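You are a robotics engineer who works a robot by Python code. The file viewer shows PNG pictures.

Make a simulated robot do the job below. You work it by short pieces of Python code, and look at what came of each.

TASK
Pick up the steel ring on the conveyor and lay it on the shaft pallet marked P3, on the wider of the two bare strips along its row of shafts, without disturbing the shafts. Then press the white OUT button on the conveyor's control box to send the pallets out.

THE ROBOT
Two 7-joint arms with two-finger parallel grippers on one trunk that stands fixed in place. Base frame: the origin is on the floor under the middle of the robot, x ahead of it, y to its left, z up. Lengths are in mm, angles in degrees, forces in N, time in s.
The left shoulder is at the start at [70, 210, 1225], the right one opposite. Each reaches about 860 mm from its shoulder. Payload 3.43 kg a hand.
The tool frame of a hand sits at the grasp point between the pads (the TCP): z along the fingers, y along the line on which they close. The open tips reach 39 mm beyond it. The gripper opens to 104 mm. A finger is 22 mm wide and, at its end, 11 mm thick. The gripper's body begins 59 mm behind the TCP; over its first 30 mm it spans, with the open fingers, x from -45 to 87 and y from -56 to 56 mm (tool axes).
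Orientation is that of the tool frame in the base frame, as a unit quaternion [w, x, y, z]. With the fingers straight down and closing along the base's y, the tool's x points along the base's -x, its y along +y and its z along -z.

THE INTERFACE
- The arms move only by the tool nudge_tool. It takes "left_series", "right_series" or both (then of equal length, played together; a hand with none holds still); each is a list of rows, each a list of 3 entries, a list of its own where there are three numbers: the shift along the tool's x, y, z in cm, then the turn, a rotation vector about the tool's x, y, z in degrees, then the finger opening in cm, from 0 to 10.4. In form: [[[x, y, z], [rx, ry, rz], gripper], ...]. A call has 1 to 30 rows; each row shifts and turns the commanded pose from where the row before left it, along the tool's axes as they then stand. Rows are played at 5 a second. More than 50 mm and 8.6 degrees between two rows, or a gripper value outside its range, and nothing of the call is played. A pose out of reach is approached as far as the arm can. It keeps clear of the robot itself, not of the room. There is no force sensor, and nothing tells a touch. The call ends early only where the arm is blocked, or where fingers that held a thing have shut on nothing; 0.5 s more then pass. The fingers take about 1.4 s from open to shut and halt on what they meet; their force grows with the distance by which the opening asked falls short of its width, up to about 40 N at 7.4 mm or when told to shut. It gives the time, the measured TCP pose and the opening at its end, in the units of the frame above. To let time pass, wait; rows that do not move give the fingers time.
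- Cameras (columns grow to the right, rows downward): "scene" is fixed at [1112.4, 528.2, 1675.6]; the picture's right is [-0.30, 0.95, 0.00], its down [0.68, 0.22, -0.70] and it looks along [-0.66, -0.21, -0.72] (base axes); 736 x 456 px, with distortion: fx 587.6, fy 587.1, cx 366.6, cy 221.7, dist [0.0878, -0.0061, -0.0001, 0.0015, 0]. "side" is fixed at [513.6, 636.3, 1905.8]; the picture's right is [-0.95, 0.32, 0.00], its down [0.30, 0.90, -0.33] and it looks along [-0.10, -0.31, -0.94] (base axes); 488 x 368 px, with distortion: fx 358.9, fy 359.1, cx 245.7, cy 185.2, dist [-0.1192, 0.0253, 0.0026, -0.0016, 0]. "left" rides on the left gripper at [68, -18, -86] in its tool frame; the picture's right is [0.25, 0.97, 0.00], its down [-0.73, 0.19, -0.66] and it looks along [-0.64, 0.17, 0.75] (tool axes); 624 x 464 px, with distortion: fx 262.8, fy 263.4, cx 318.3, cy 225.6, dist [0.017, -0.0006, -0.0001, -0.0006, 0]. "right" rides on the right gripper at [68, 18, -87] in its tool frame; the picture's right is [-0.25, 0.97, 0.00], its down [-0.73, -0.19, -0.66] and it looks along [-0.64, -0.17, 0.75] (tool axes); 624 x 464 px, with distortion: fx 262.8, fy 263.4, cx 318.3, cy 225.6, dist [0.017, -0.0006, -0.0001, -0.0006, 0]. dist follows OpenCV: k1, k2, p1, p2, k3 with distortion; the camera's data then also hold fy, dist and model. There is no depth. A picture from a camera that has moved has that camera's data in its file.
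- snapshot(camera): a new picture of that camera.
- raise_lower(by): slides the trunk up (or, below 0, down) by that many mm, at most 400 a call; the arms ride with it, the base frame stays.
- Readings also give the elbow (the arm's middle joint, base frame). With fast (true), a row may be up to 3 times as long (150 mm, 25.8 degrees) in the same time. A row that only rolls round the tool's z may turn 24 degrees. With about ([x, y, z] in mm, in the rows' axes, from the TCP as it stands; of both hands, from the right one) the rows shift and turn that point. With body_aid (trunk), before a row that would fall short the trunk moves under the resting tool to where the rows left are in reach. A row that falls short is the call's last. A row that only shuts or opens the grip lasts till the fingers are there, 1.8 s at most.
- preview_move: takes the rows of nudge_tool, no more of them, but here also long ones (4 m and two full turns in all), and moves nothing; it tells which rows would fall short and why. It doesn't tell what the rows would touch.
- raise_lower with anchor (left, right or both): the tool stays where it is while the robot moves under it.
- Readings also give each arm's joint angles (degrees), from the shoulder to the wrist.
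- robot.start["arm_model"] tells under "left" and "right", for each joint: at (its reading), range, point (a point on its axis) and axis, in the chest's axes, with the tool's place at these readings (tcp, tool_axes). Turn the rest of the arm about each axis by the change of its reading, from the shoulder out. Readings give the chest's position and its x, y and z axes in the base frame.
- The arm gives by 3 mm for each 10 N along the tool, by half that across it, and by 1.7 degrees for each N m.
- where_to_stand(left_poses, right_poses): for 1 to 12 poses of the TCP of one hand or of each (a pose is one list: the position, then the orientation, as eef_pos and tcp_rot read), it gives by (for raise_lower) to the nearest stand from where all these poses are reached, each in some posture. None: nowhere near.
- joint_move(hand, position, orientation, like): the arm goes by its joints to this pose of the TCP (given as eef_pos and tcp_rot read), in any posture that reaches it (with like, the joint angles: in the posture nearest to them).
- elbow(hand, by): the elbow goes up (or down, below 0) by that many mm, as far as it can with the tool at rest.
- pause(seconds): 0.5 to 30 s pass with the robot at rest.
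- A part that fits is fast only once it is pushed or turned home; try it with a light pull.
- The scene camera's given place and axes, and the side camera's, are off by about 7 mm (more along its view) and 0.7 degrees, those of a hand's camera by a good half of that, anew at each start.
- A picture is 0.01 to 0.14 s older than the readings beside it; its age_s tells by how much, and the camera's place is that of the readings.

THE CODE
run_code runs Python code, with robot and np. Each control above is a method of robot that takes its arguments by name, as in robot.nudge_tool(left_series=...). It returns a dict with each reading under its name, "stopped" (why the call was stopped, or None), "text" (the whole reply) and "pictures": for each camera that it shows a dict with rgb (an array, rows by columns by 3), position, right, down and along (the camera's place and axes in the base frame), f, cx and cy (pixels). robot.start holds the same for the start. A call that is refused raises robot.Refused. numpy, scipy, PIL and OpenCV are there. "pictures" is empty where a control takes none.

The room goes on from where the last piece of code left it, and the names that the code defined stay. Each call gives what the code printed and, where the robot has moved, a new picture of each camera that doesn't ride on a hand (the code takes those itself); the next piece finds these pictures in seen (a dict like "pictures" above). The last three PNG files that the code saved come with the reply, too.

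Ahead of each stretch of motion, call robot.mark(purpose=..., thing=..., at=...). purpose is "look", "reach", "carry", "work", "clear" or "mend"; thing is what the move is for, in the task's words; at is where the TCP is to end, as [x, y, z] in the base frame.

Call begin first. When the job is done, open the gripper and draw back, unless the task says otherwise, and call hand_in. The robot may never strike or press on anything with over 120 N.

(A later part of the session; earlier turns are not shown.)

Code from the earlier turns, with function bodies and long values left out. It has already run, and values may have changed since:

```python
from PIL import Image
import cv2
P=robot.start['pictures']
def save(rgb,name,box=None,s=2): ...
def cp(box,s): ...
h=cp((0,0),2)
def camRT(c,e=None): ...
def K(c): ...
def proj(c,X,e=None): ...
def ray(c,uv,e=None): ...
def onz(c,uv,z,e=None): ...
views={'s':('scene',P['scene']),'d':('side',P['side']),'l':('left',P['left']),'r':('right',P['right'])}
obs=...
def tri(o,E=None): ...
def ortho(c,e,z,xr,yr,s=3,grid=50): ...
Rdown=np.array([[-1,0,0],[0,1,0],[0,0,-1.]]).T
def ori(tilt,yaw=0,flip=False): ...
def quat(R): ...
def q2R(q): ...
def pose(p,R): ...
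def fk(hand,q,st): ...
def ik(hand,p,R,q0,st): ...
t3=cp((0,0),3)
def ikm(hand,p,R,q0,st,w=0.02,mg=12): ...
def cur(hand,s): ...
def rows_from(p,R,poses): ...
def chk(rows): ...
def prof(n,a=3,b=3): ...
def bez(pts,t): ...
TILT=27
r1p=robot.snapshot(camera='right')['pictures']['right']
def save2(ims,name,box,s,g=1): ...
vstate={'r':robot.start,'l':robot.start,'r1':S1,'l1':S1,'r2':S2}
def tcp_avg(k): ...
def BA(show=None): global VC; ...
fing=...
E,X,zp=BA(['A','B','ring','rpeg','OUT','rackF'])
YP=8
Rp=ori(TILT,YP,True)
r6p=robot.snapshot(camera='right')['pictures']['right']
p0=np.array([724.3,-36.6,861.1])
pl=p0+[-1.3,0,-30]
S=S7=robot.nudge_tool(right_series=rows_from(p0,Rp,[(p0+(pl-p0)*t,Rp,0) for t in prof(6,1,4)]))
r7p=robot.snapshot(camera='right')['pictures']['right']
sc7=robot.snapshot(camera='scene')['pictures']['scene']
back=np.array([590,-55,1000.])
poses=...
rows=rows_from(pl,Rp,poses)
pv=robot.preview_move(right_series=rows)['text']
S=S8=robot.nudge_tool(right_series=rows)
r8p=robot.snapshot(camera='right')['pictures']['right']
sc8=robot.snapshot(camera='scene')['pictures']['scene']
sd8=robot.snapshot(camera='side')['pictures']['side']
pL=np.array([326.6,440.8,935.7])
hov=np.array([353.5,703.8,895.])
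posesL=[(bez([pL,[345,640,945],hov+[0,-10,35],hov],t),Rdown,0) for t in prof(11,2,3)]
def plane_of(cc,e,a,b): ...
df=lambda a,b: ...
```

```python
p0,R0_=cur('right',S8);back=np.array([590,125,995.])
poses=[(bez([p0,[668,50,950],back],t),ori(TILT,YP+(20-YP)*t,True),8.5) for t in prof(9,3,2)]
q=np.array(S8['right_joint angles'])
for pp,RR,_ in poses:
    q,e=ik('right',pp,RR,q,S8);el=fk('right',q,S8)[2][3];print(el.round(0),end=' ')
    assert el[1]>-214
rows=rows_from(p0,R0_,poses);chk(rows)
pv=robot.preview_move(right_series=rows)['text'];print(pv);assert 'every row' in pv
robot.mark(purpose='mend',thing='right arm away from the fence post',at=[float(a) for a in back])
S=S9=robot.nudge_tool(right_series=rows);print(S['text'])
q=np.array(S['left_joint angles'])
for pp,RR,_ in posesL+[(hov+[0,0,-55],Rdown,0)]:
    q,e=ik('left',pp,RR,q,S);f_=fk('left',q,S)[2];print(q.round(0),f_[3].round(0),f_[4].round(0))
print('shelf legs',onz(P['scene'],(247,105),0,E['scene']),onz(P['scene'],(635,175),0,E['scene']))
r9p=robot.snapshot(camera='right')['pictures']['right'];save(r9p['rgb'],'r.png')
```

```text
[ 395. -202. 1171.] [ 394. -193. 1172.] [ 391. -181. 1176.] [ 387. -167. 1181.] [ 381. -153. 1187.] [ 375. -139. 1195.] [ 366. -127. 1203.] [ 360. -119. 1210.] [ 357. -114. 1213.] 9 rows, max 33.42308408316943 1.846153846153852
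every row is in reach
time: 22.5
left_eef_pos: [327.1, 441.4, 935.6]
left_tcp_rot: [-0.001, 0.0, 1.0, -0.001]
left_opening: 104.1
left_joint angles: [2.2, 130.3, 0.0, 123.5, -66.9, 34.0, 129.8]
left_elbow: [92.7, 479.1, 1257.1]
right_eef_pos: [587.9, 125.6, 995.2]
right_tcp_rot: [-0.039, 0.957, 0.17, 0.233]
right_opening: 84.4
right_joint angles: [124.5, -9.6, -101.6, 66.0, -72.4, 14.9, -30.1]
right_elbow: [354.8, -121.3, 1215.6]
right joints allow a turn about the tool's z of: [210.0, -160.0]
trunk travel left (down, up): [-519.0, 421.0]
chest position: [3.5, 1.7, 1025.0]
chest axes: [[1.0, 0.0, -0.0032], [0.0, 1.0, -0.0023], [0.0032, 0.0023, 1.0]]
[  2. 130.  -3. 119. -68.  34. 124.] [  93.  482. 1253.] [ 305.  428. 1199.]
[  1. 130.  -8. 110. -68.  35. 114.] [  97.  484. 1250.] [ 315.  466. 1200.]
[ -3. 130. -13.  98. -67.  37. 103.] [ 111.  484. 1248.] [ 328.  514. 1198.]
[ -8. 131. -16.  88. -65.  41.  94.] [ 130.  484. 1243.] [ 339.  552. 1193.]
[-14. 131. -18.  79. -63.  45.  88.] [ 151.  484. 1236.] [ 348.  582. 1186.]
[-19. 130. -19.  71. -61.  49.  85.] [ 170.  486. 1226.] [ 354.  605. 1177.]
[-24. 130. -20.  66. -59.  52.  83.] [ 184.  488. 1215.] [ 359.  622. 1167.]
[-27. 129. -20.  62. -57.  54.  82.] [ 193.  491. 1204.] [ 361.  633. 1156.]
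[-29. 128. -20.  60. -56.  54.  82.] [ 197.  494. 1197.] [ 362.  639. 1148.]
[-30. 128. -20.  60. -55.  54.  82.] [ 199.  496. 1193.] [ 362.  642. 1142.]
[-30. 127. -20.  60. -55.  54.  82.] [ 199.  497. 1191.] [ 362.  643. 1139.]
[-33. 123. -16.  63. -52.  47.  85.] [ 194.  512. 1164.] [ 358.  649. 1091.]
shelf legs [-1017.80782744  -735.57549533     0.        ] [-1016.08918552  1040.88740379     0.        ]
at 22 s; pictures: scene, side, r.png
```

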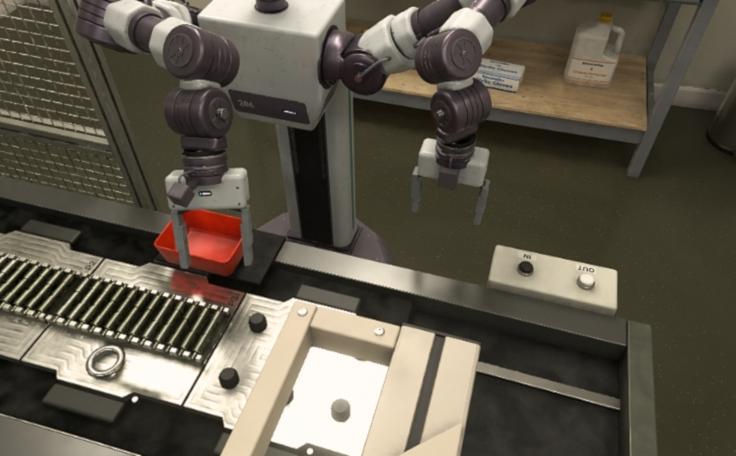

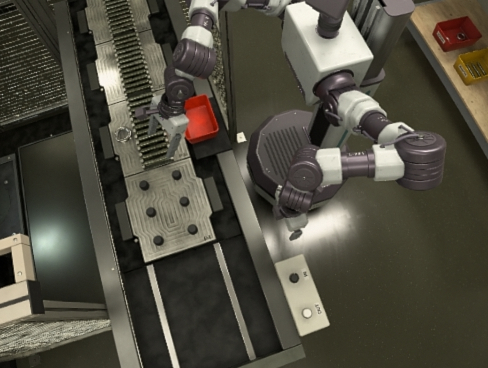

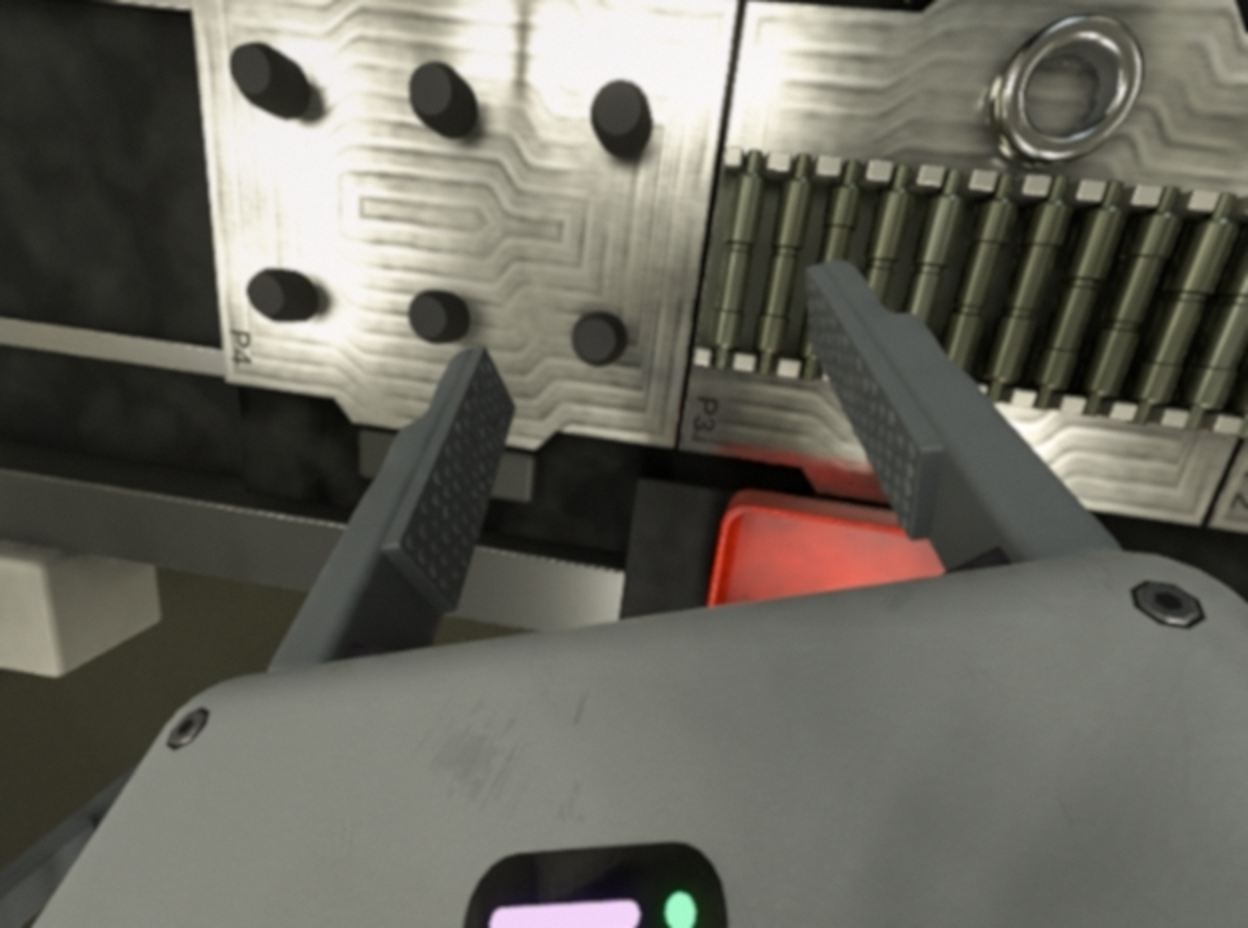

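```python
hov=np.array([353.5,703.8,888.])
posesL=[(bez([pL,[345,640,945],hov+[0,-10,40],hov],t),Rdown,0) for t in prof(12,3,3)]
rows=rows_from(pL,Rdown,posesL);chk(rows)
robot.mark(purpose='reach',thing='white OUT button',at=[float(a) for a in hov])
S=S10=robot.nudge_tool(left_series=rows);print(S['text'])
l2p=robot.snapshot(camera='left')['pictures']['left'];save(l2p['rgb'],'l.png')
views['l2']=('left',l2p);vstate['l2']=S10;print(tcp_avg('l2'))
sc10=robot.snapshot(camera='scene')['pictures']['scene'];save(sc10['rgb'],'s.png',(520,190,660,330),7)
save(l2p['rgb'],'l2.png',(230,90,410,330),5)
```

```text
12 rows, max 46.80799525350033 0.0
time: 25.9
left_eef_pos: [354.1, 703.1, 888.3]
left_tcp_rot: [-0.001, 0.001, 1.0, -0.001]
left_opening: 0.3
left_joint angles: [-28.3, 125.9, -16.7, 60.8, -59.2, 50.5, 79.7]
left_elbow: [189.2, 502.1, 1188.2]
right_eef_pos: [588.1, 125.4, 995.3]
right_tcp_rot: [-0.039, 0.957, 0.169, 0.233]
right_opening: 84.4
right_joint angles: [124.4, -9.4, -101.5, 66.2, -72.4, 14.8, -30.1]
right_elbow: [361.4, -119.8, 1214.6]
left joints allow a turn about the tool's z of: [350.0, -110.0]
trunk travel left (down, up): [-519.0, 421.0]
chest position: [3.1, 3.4, 1023.9]
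chest axes: [[1.0, 0.0, -0.0034], [0.0, 1.0, -0.003], [0.0034, 0.003, 1.0]]
[353.3817602  702.59598246 887.51422226]
at 26 s; pictures: scene, side, l.png, s.png, l2.png
```

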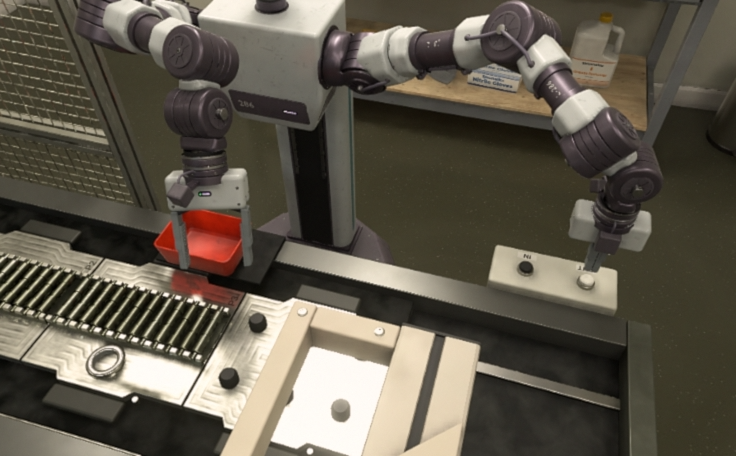

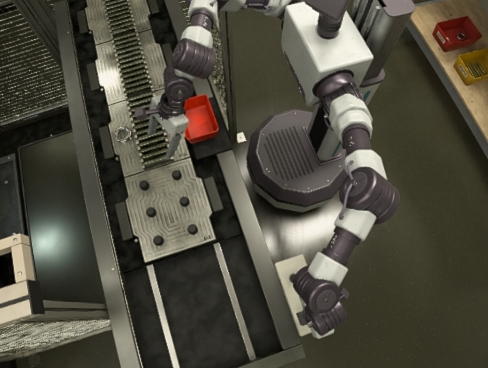

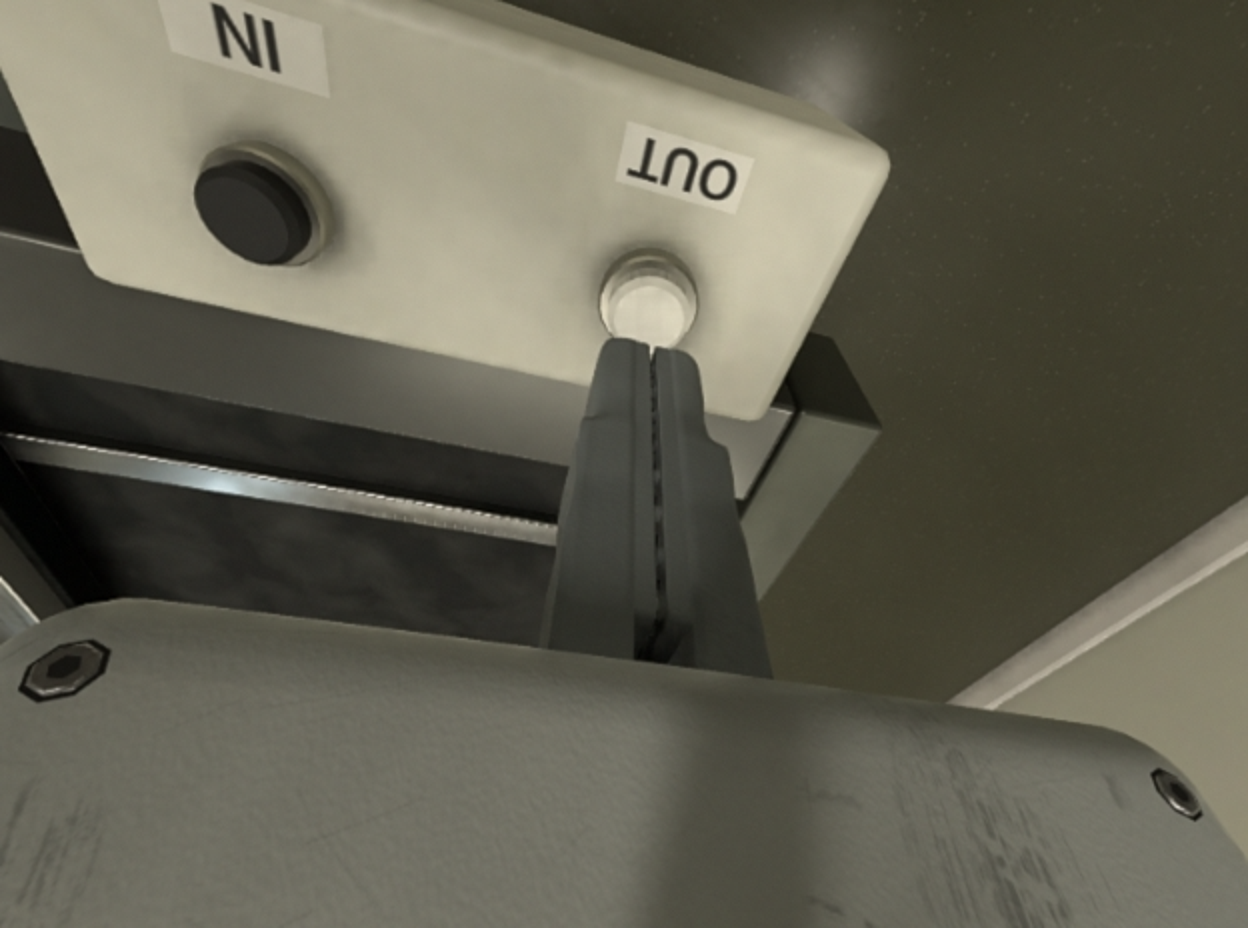

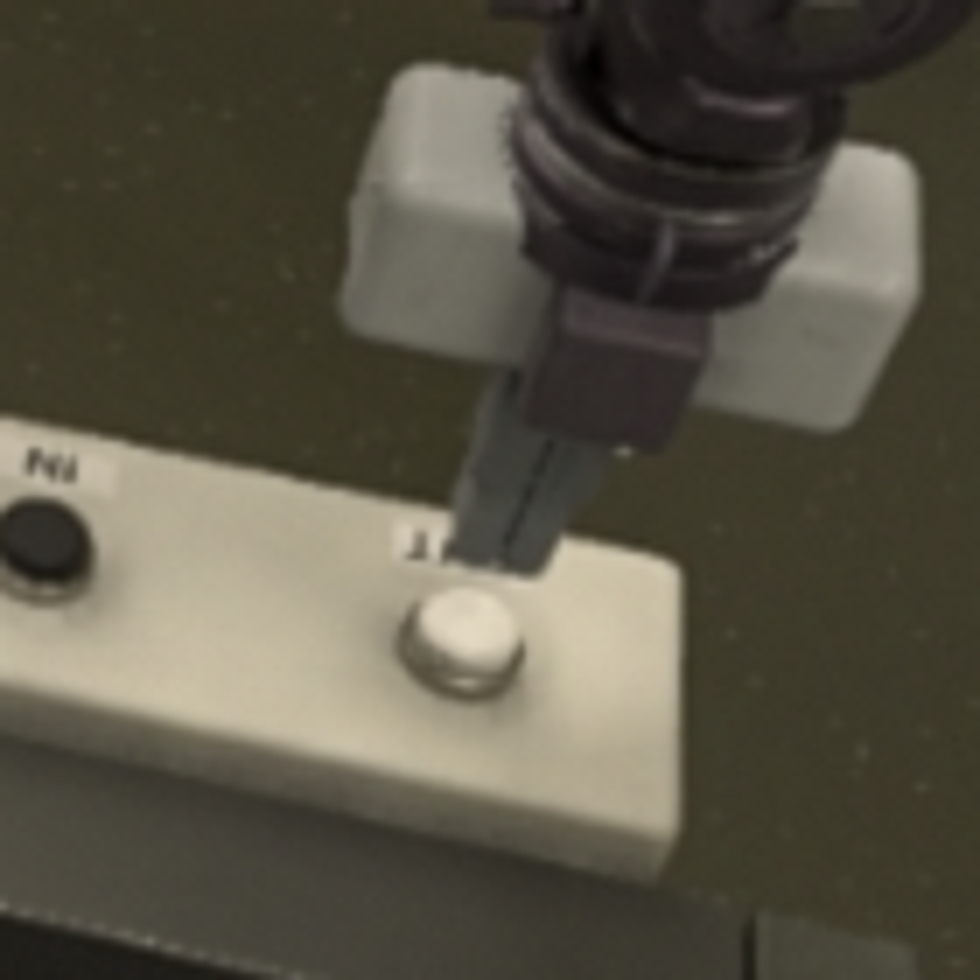

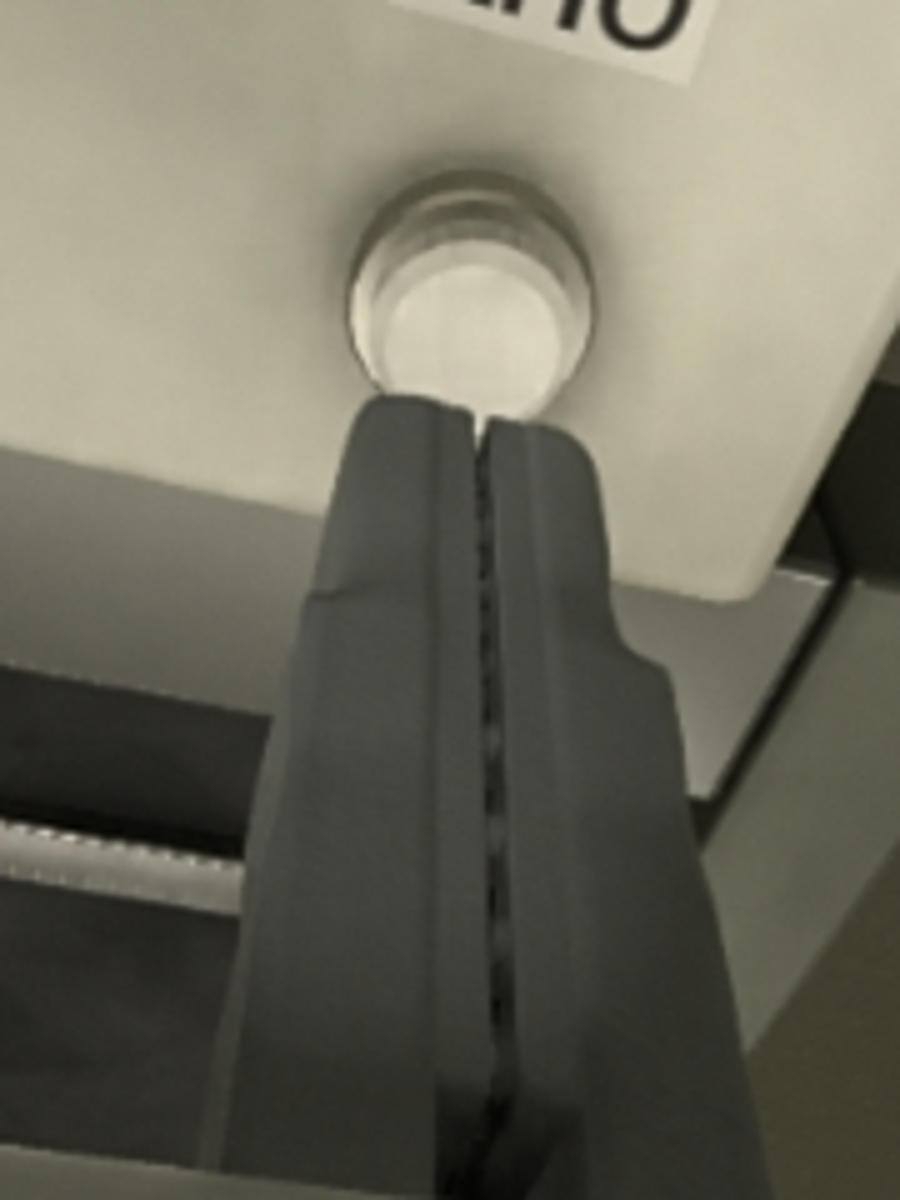

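```python
e_=cp((230,90),5);f_=cp((520,190),7)
for n,uv in dict(OUT=e_(472,347),IN=h(243,216),end=h(882,430),bx2=h(893,160),bx3=h(760,422),bx4=h(92,277)).items(): obs[n]['l2']=uv
fing+=[('l2',S10,'left',1,1,0,e_(481,411)),('s',S10,'left',-1,1,0,f_(495,571))]
for k in ('r4','r5','r6','r7'): vstate.pop(k);views.pop(k)
E,X,zp=BA(['OUT','IN','bx2','bx3'])
print('fk',fk('left',S10['left_joint angles'],S10)[0])
```

```text
scene [ 3.97 -3.37 13.55 -0.15  0.22  0.6 ]
side [-1.53  0.2   7.39 -0.22  0.13  0.19]
left [ 0.26  0.19  1.71  0.26 -0.37 -0.06]
right [-3.15  2.04 -2.85  0.19  0.19 -0.12]
z,w,tip,L,tips [0, 70, 79] [797.1  10.4  39.   67.8  20.7  32.3  34.3] [0.7 0.1 0.4 0.3 0.9 0.5 0.4] [-0.3  0.3 -0.8 -0.2 -0.3  0.3 -1.4 -0.5  0.8 -0.1  0.5 -0.  -0.2 -1.1
  0.6  0.3 -0.2 -0.3  0.  -0.5  0.6  0.9 -0.4 -0.6 -0.1  0.1 -0.1  1.2
 -0.1 -0.2  0.7  0.1 -0.3 -1.5  0.3 -1.4  0.2  0.2 -0.5  0.3  0.4  0.4
 -0.2 -0.9  0.  -0.6  0.5 -0.1  0.3 -0.8  0.2 -0.8 -1.5 -0.5 -0.4 -0.8
  0.8 -0.2  0.5  0.2  1.3  2.2 -1.5 -0.7 -1.1 -0.1  0.3 -0.1  0.4 -0.2]
r tcp [ 369.3   72.9 1157.3] [369.9, 72.7, 1157.2]
l tcp [ 326.4  440.4 1135.5] [327.6, 441.2, 1134.3]
r1 tcp [369.   73.4 957.8] [369.8, 73.6, 958.1]
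l1 tcp [326.1 440.1 935.8] [327.2, 442.0, 935.6]
r2 tcp [557.  154.6 893.4] [557.1, 154.8, 894.5]
r3 tcp [587.  166.1 834.2] [586.9, 166.4, 835.1]
l2 tcp [353.5 702.6 887.9] [354.1, 703.1, 888.3]
OUT [353.6 704.8 832.3]
IN [352.7 598.8 833. ]
bx2 [301.8 757.9 816.4]
bx3 [391.8 758.7 815.8]
fk [350.32655698 700.7229452  890.26218   ]
at 26 s; pictures: none, as the robot has not moved
```

```python
p0=np.array([353.5,702.6,887.9]);pr=np.array([353.6,704.8,832.5+20.7-7.5])
poses=[(np.array([353.6,704.8,z]),Rdown,0) for z in (879,867,858,852.5,848.5,pr[2])]
robot.mark(purpose='work',thing='white OUT button',at=[float(a) for a in pr])
S=S11=robot.nudge_tool(left_series=rows_from(p0,Rdown,poses));print(S['text'],pr)
l3p=robot.snapshot(camera='left')['pictures']['left'];save(l3p['rgb'],'l2.png',(230,90,410,330),4)
sc11=robot.snapshot(camera='scene')['pictures']['scene'];save(sc11['rgb'],'s.png',(520,190,660,330),6)
```

```text
time: 27.3
left_eef_pos: [353.9, 705.1, 850.6]
left_tcp_rot: [0.001, 0.001, 1.0, 0.002]
left_opening: 0.3
left_joint angles: [-30.7, 122.5, -14.0, 61.9, -56.8, 46.1, 81.7]
left_elbow: [188.2, 515.6, 1168.2]
right_eef_pos: [590.4, 123.4, 996.1]
right_tcp_rot: [-0.04, 0.957, 0.169, 0.233]
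right_opening: 84.4
right_joint angles: [124.4, -9.5, -101.6, 66.1, -72.4, 14.8, -30.1]
right_elbow: [361.4, -119.8, 1214.6]
left joints allow a turn about the tool's z of: [350.0, -110.0]
trunk travel left (down, up): [-519.0, 421.0]
chest position: [3.2, 1.4, 1023.9]
chest axes: [[1.0, 0.0002, -0.0025], [-0.0002, 1.0, -0.0017], [0.0025, 0.0017, 1.0]] [353.6 704.8 845.7]
at 28 s; pictures: scene, side, l2.png, s.png
```

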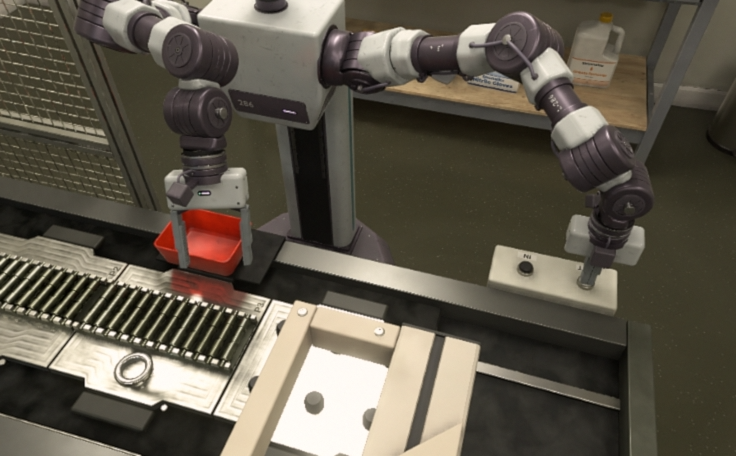

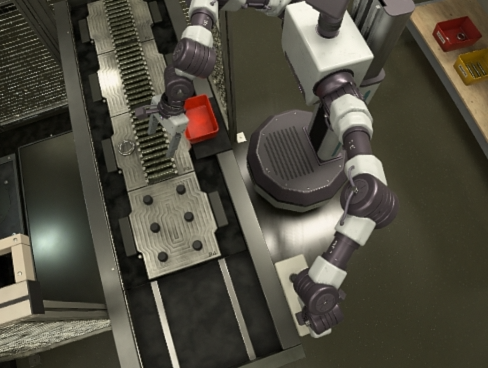

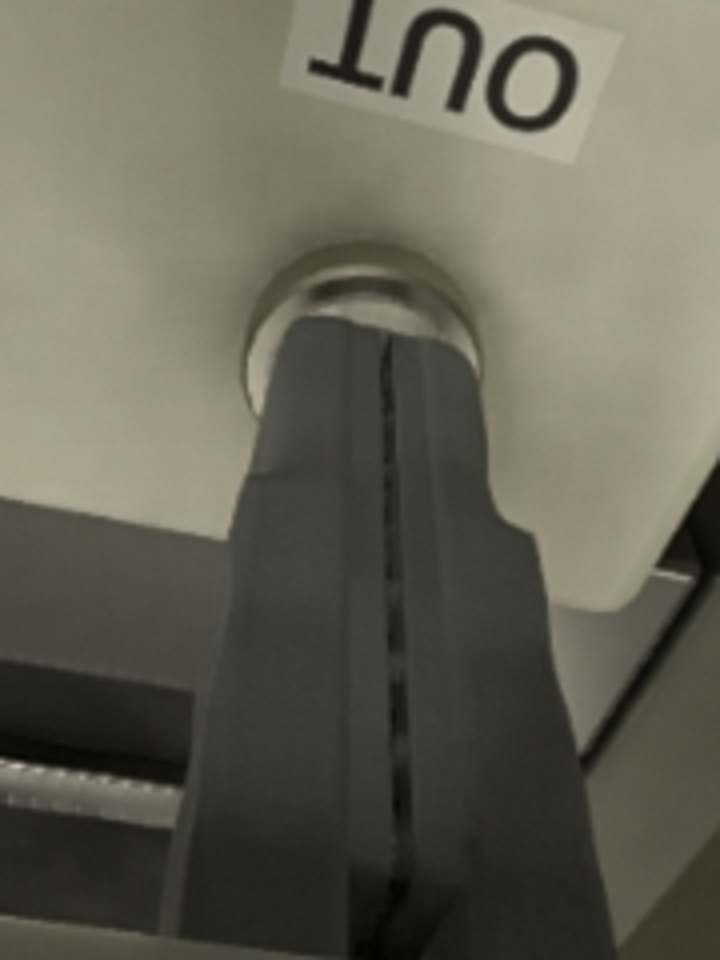

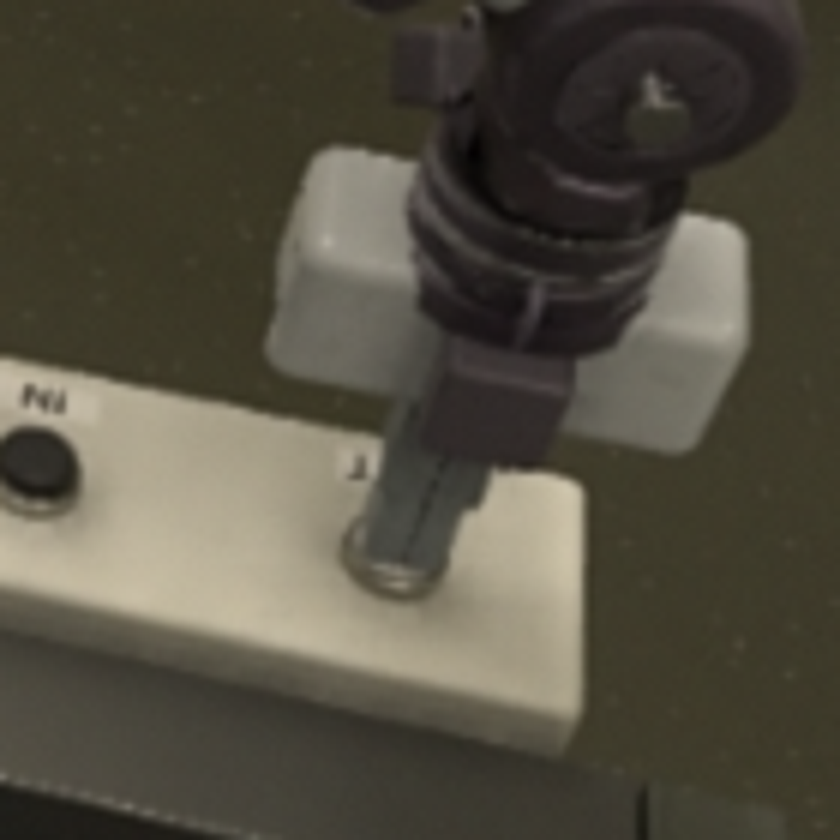

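```python
bk=np.array([335,620,1000.])
poses=[(bez([pr,pr+[0,0,100],bk],t),Rdown,0 if i<2 else 10.4) for i,t in enumerate(prof(8,2,2))]
robot.mark(purpose='clear',thing='white OUT button',at=[float(a) for a in bk])
S=S12=robot.nudge_tool(left_series=rows_from(pr,Rdown,poses));print(S['text'])
```

```text
time: 29.6
left_eef_pos: [334.6, 619.6, 999.3]
left_tcp_rot: [-0.003, 0.0, 1.0, 0.0]
left_opening: 103.7
left_joint angles: [-9.0, 137.5, -18.7, 78.4, -70.3, 51.7, 83.6]
left_elbow: [140.2, 453.1, 1271.7]
right_eef_pos: [588.4, 124.9, 994.8]
right_tcp_rot: [-0.04, 0.957, 0.169, 0.231]
right_opening: 84.4
right_joint angles: [124.4, -9.5, -101.6, 66.0, -72.4, 14.9, -30.2]
right_elbow: [358.4, -121.6, 1213.8]
left joints allow a turn about the tool's z of: [270.0, -90.0]
trunk travel left (down, up): [-519.0, 421.0]
chest position: [3.8, 0.7, 1023.1]
chest axes: [[1.0, 0.0, -0.0033], [-0.0001, 1.0, -0.0027], [0.0033, 0.0027, 1.0]]
at 30 s; pictures: scene, side
```

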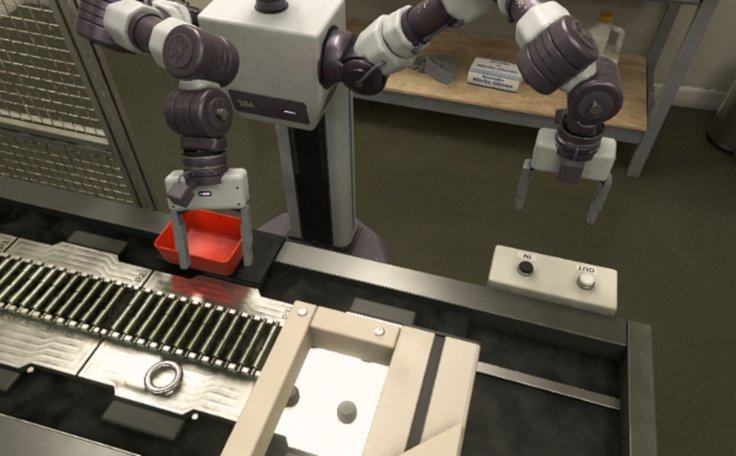

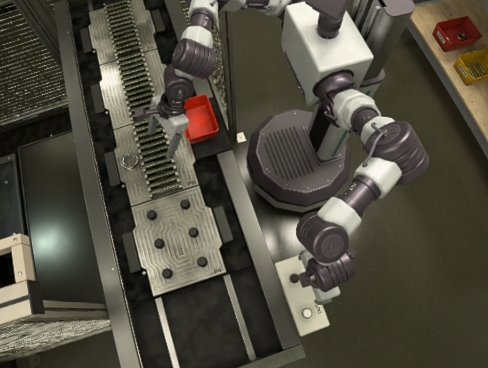

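```python
sd12=seen['side']
S=robot.pause(seconds=2);print(S['time'])
sd13=robot.snapshot(camera='side')['pictures']['side']
Image.fromarray(np.vstack([ortho(cc,E['side'],zp,(500,830),(-250,850),1.2,50) for cc in (sd8,sd12,sd13)])).save('o.png')
r13=robot.snapshot(camera='right')['pictures']['right'];save(r13['rgb'],'r.png')
l13=robot.snapshot(camera='left')['pictures']['left'];save(l13['rgb'],'l.png')
```

```text
31.6
at 32 s; pictures: scene, side, o.png, r.png, l.png
```

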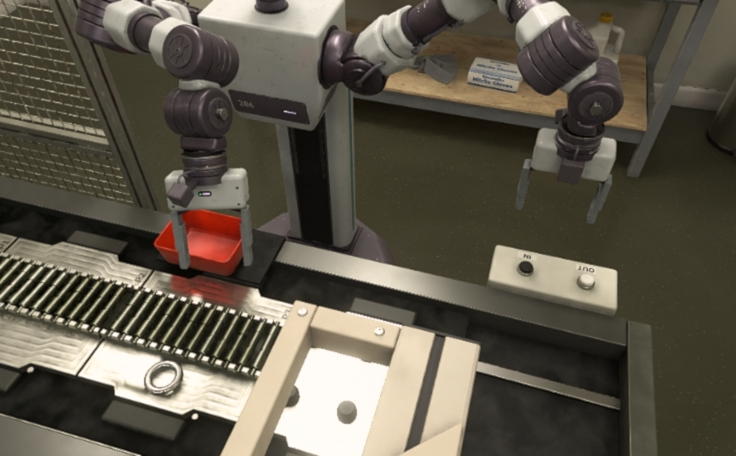

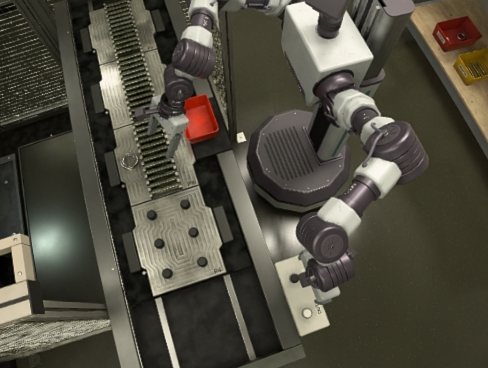

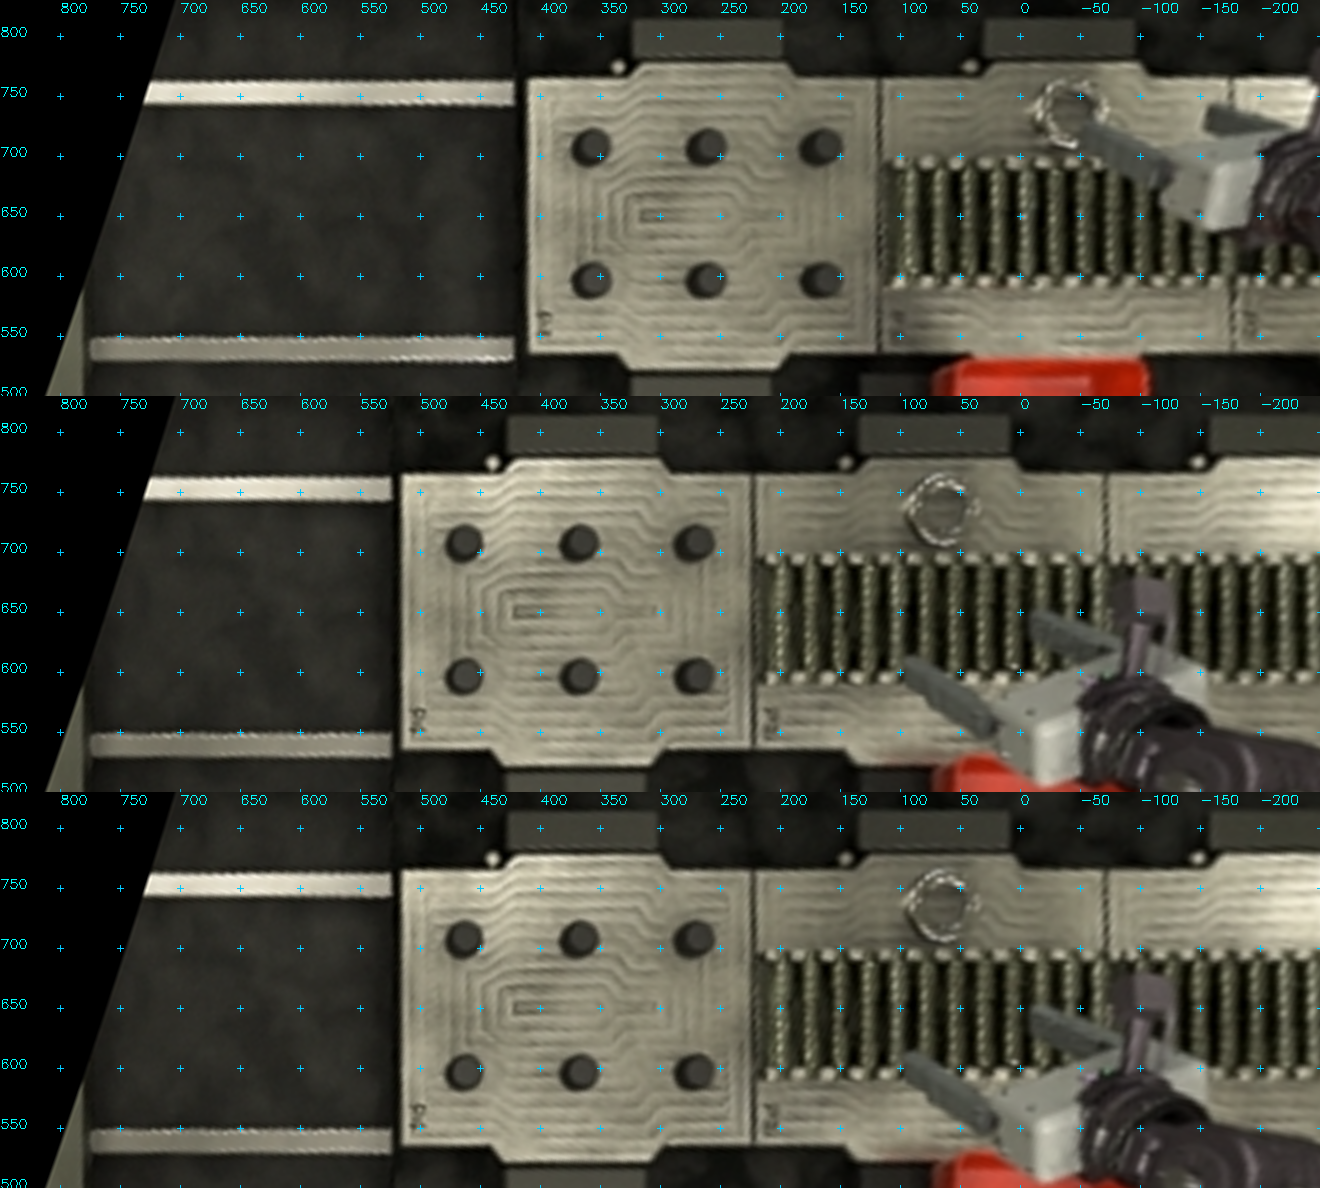

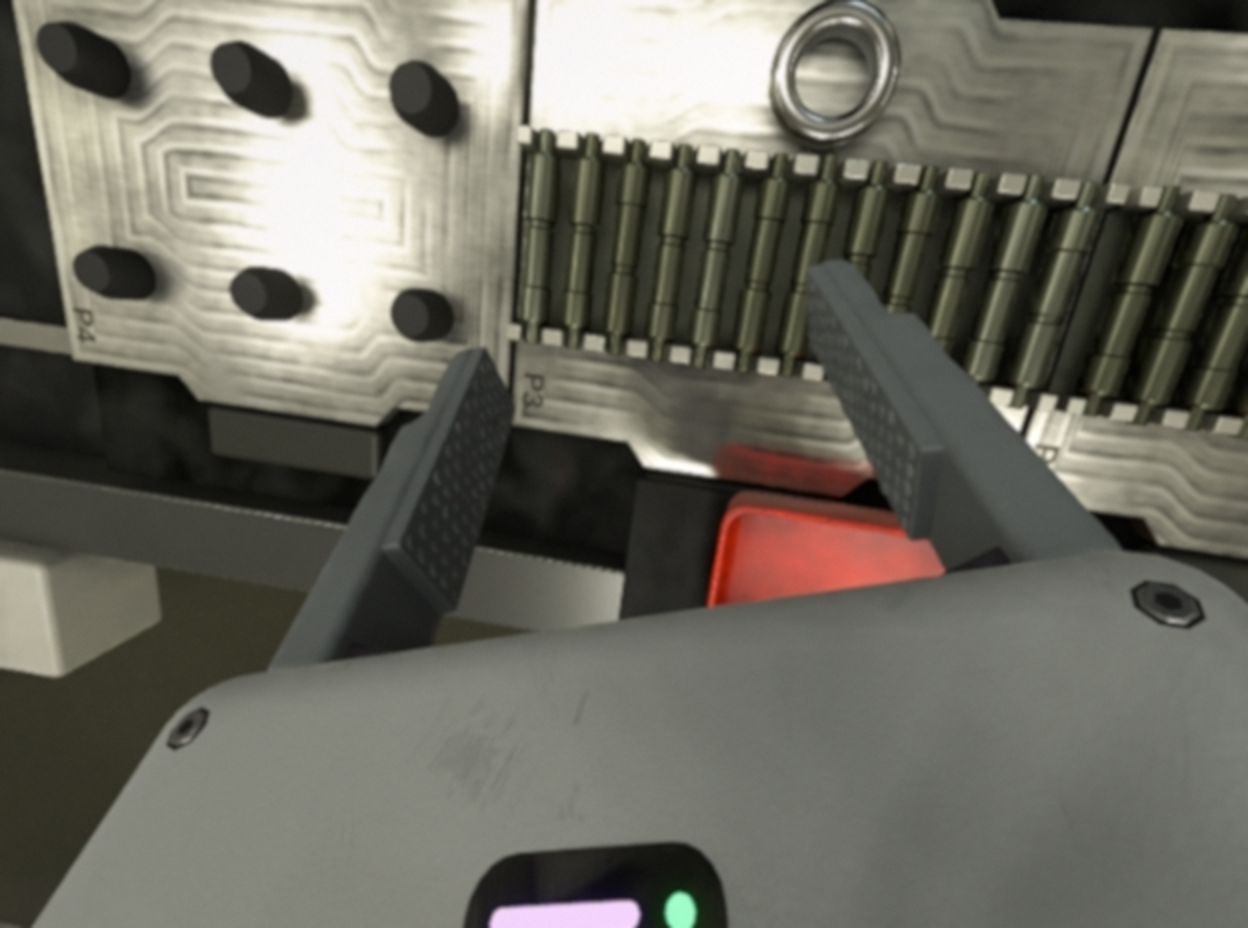

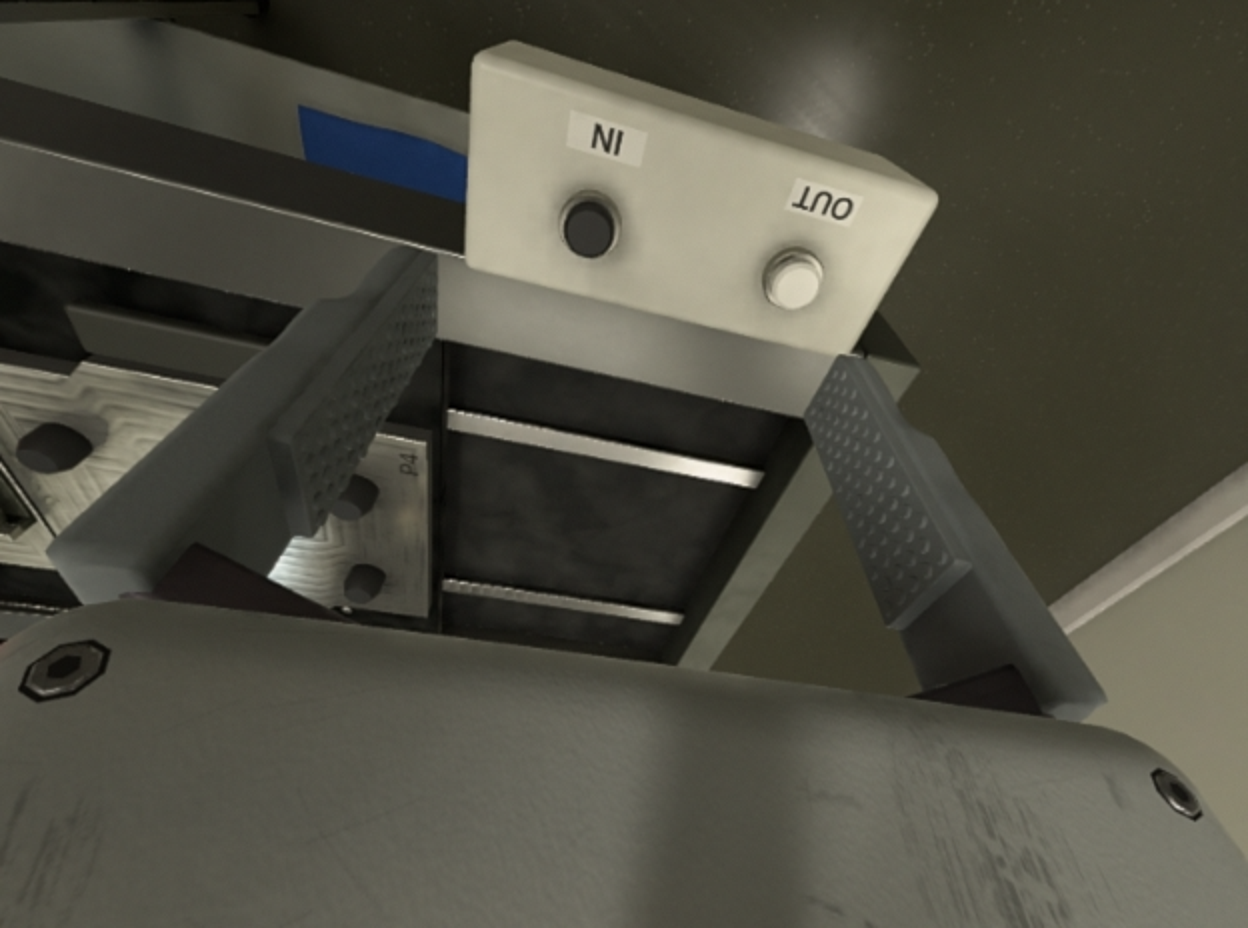

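```python
ys_=np.arange(380,779,1.);pts_=np.array([[x,y,zp] for x in (558,564,570) for y in ys_]);uv_=proj(P['side'],pts_,E['side']).astype(np.float32)
def edge(cc):
    g=cv2.remap(np.asarray(cc['rgb']).astype(np.uint8),uv_[:,0].reshape(3,-1),uv_[:,1].reshape(3,-1),cv2.INTER_LINEAR).mean((0,2))
    return float(ys_[np.where(g>95)[0][-1]])
print(edge(sd8),edge(sd13));assert abs(edge(sd13)-515)<8
top=np.array([353.6,704.8,866.])
poses=[(bez([bk,top+[0,0,70],top],t),Rdown,0) for t in prof(8,2,1)]+[(np.array([353.6,704.8,z]),Rdown,0) for z in (858,852.5,848.5,pr[2])]
rows=rows_from(bk,Rdown,poses);chk(rows)
assert 'every row' in robot.preview_move(left_series=rows)['text']
robot.mark(purpose='work',thing='white OUT button',at=[float(a) for a in pr])
S=robot.nudge_tool(left_series=rows);print(S['time'],S['stopped'],S['left_eef_pos'],S['left_opening'])
last=edge(robot.snapshot(camera='side')['pictures']['side']);print(last)
for i in range(10):
    S=robot.pause(seconds=0.5);now=edge(robot.snapshot(camera='side')['pictures']['side']);print(S['time'],now,S['left_eef_pos'])
    if abs(now-last)<3:break
    last=now
l14=robot.snapshot(camera='left')['pictures']['left'];save(l14['rgb'],'l.png')
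```

```text
410.0 515.0
12 rows, max 28.757152944156342 0.0
34.1 None [353.9, 703.5, 852.2] 0.2
534.0
34.6 588.0 [353.9, 703.5, 852.1]
35.2 642.0 [353.9, 703.5, 852.1]
35.7 693.0 [353.9, 703.5, 852.1]
36.2 747.0 [353.9, 703.5, 852.1]
36.7 759.0 [353.9, 703.5, 852.1]
37.2 759.0 [353.9, 703.5, 852.1]
at 37 s; pictures: scene, side, l.png
```

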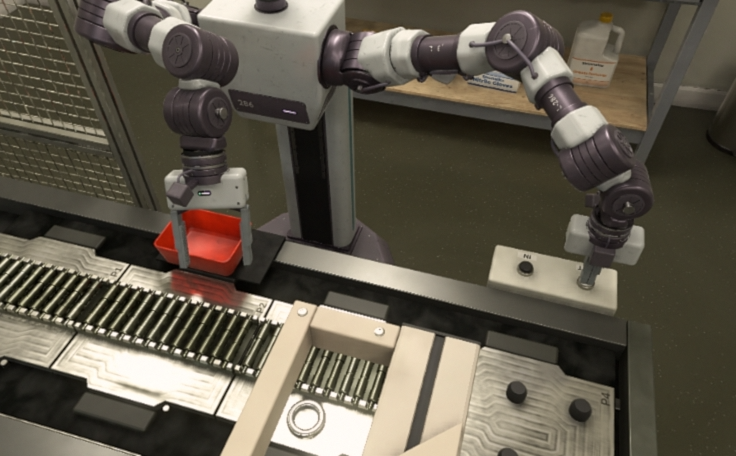

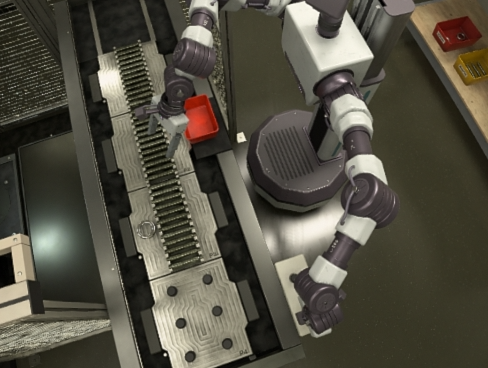

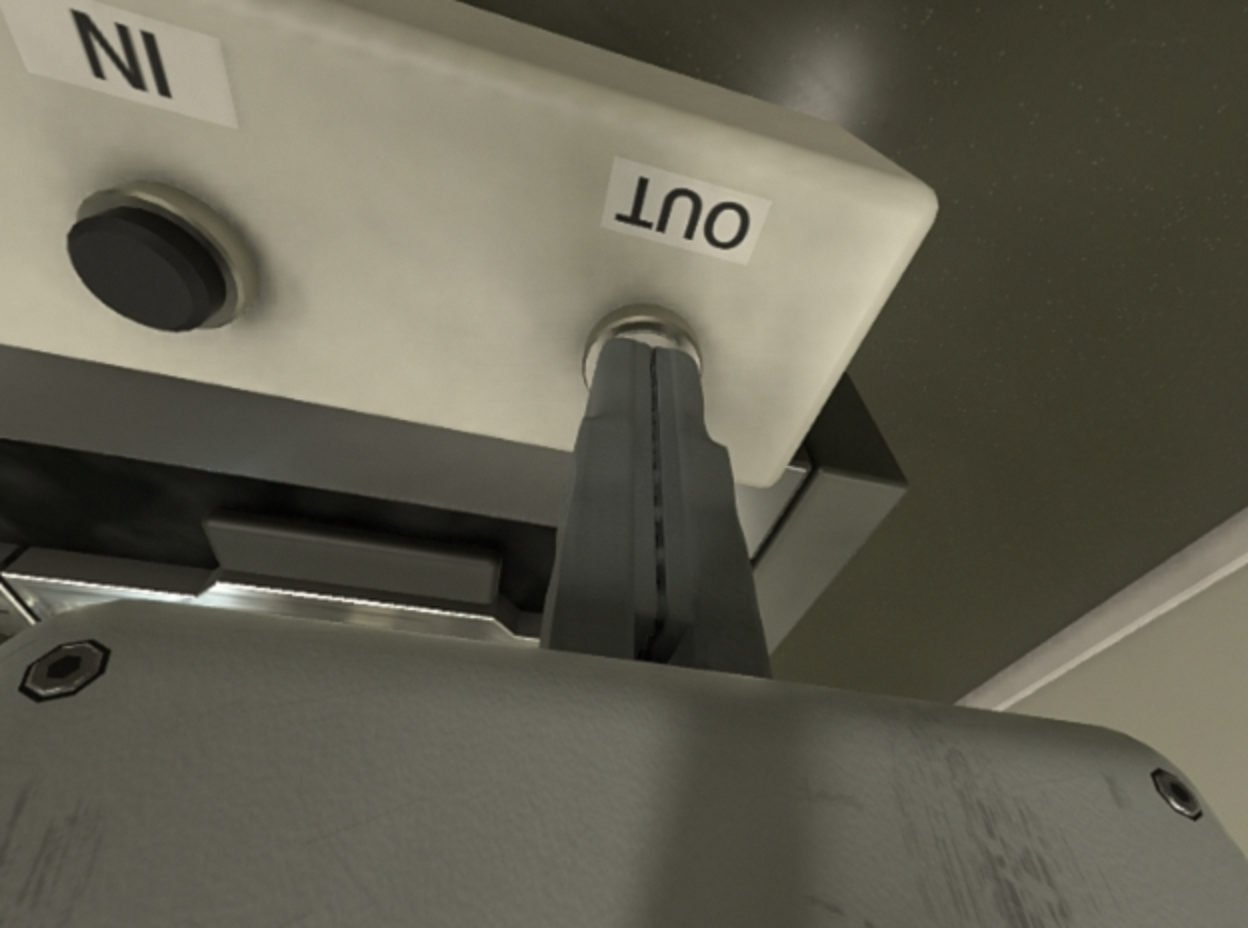

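```python
poses=[(bez([pr,pr+[0,0,100],bk],t),Rdown,0 if i<2 else 10.4) for i,t in enumerate(prof(8,2,2))]
robot.mark(purpose='clear',thing='white OUT button',at=[float(a) for a in bk])
S=robot.nudge_tool(left_series=rows_from(pr,Rdown,poses));print(S['text'])
sdF=robot.snapshot(camera='side')['pictures']['side'];scF=robot.snapshot(camera='scene')['pictures']['scene'];rF=robot.snapshot(camera='right')['pictures']['right']
print(edge(sdF))
Image.fromarray(np.vstack([ortho(P['side'],E['side'],zp,(510,800),(-300,180),2,50),ortho(sdF,E['side'],zp,(510,800),(50,530),2,50)])).save('o.png')
save(scF['rgb'],'s.png',(220,290,440,456),5);save(rF['rgb'],'r.png')
```

```text
time: 39.4
left_eef_pos: [334.0, 620.9, 1001.4]
left_tcp_rot: [-0.001, 0.0, 1.0, 0.0]
left_opening: 103.7
left_joint angles: [-8.9, 137.1, -17.6, 77.8, -72.2, 51.2, 82.5]
left_elbow: [137.4, 456.4, 1271.2]
right_eef_pos: [590.0, 125.0, 993.6]
right_tcp_rot: [-0.04, 0.957, 0.169, 0.232]
right_opening: 84.4
right_joint angles: [124.4, -9.4, -101.5, 66.1, -72.4, 14.9, -30.2]
right_elbow: [358.4, -122.8, 1215.5]
left joints allow a turn about the tool's z of: [270.0, -90.0]
trunk travel left (down, up): [-519.0, 421.0]
chest position: [3.2, 3.7, 1024.7]
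chest axes: [[1.0, 0.0, -0.0034], [0.0, 1.0, -0.0028], [0.0034, 0.0028, 1.0]]
759.0
at 39 s; pictures: scene, side, o.png, s.png, r.png
```

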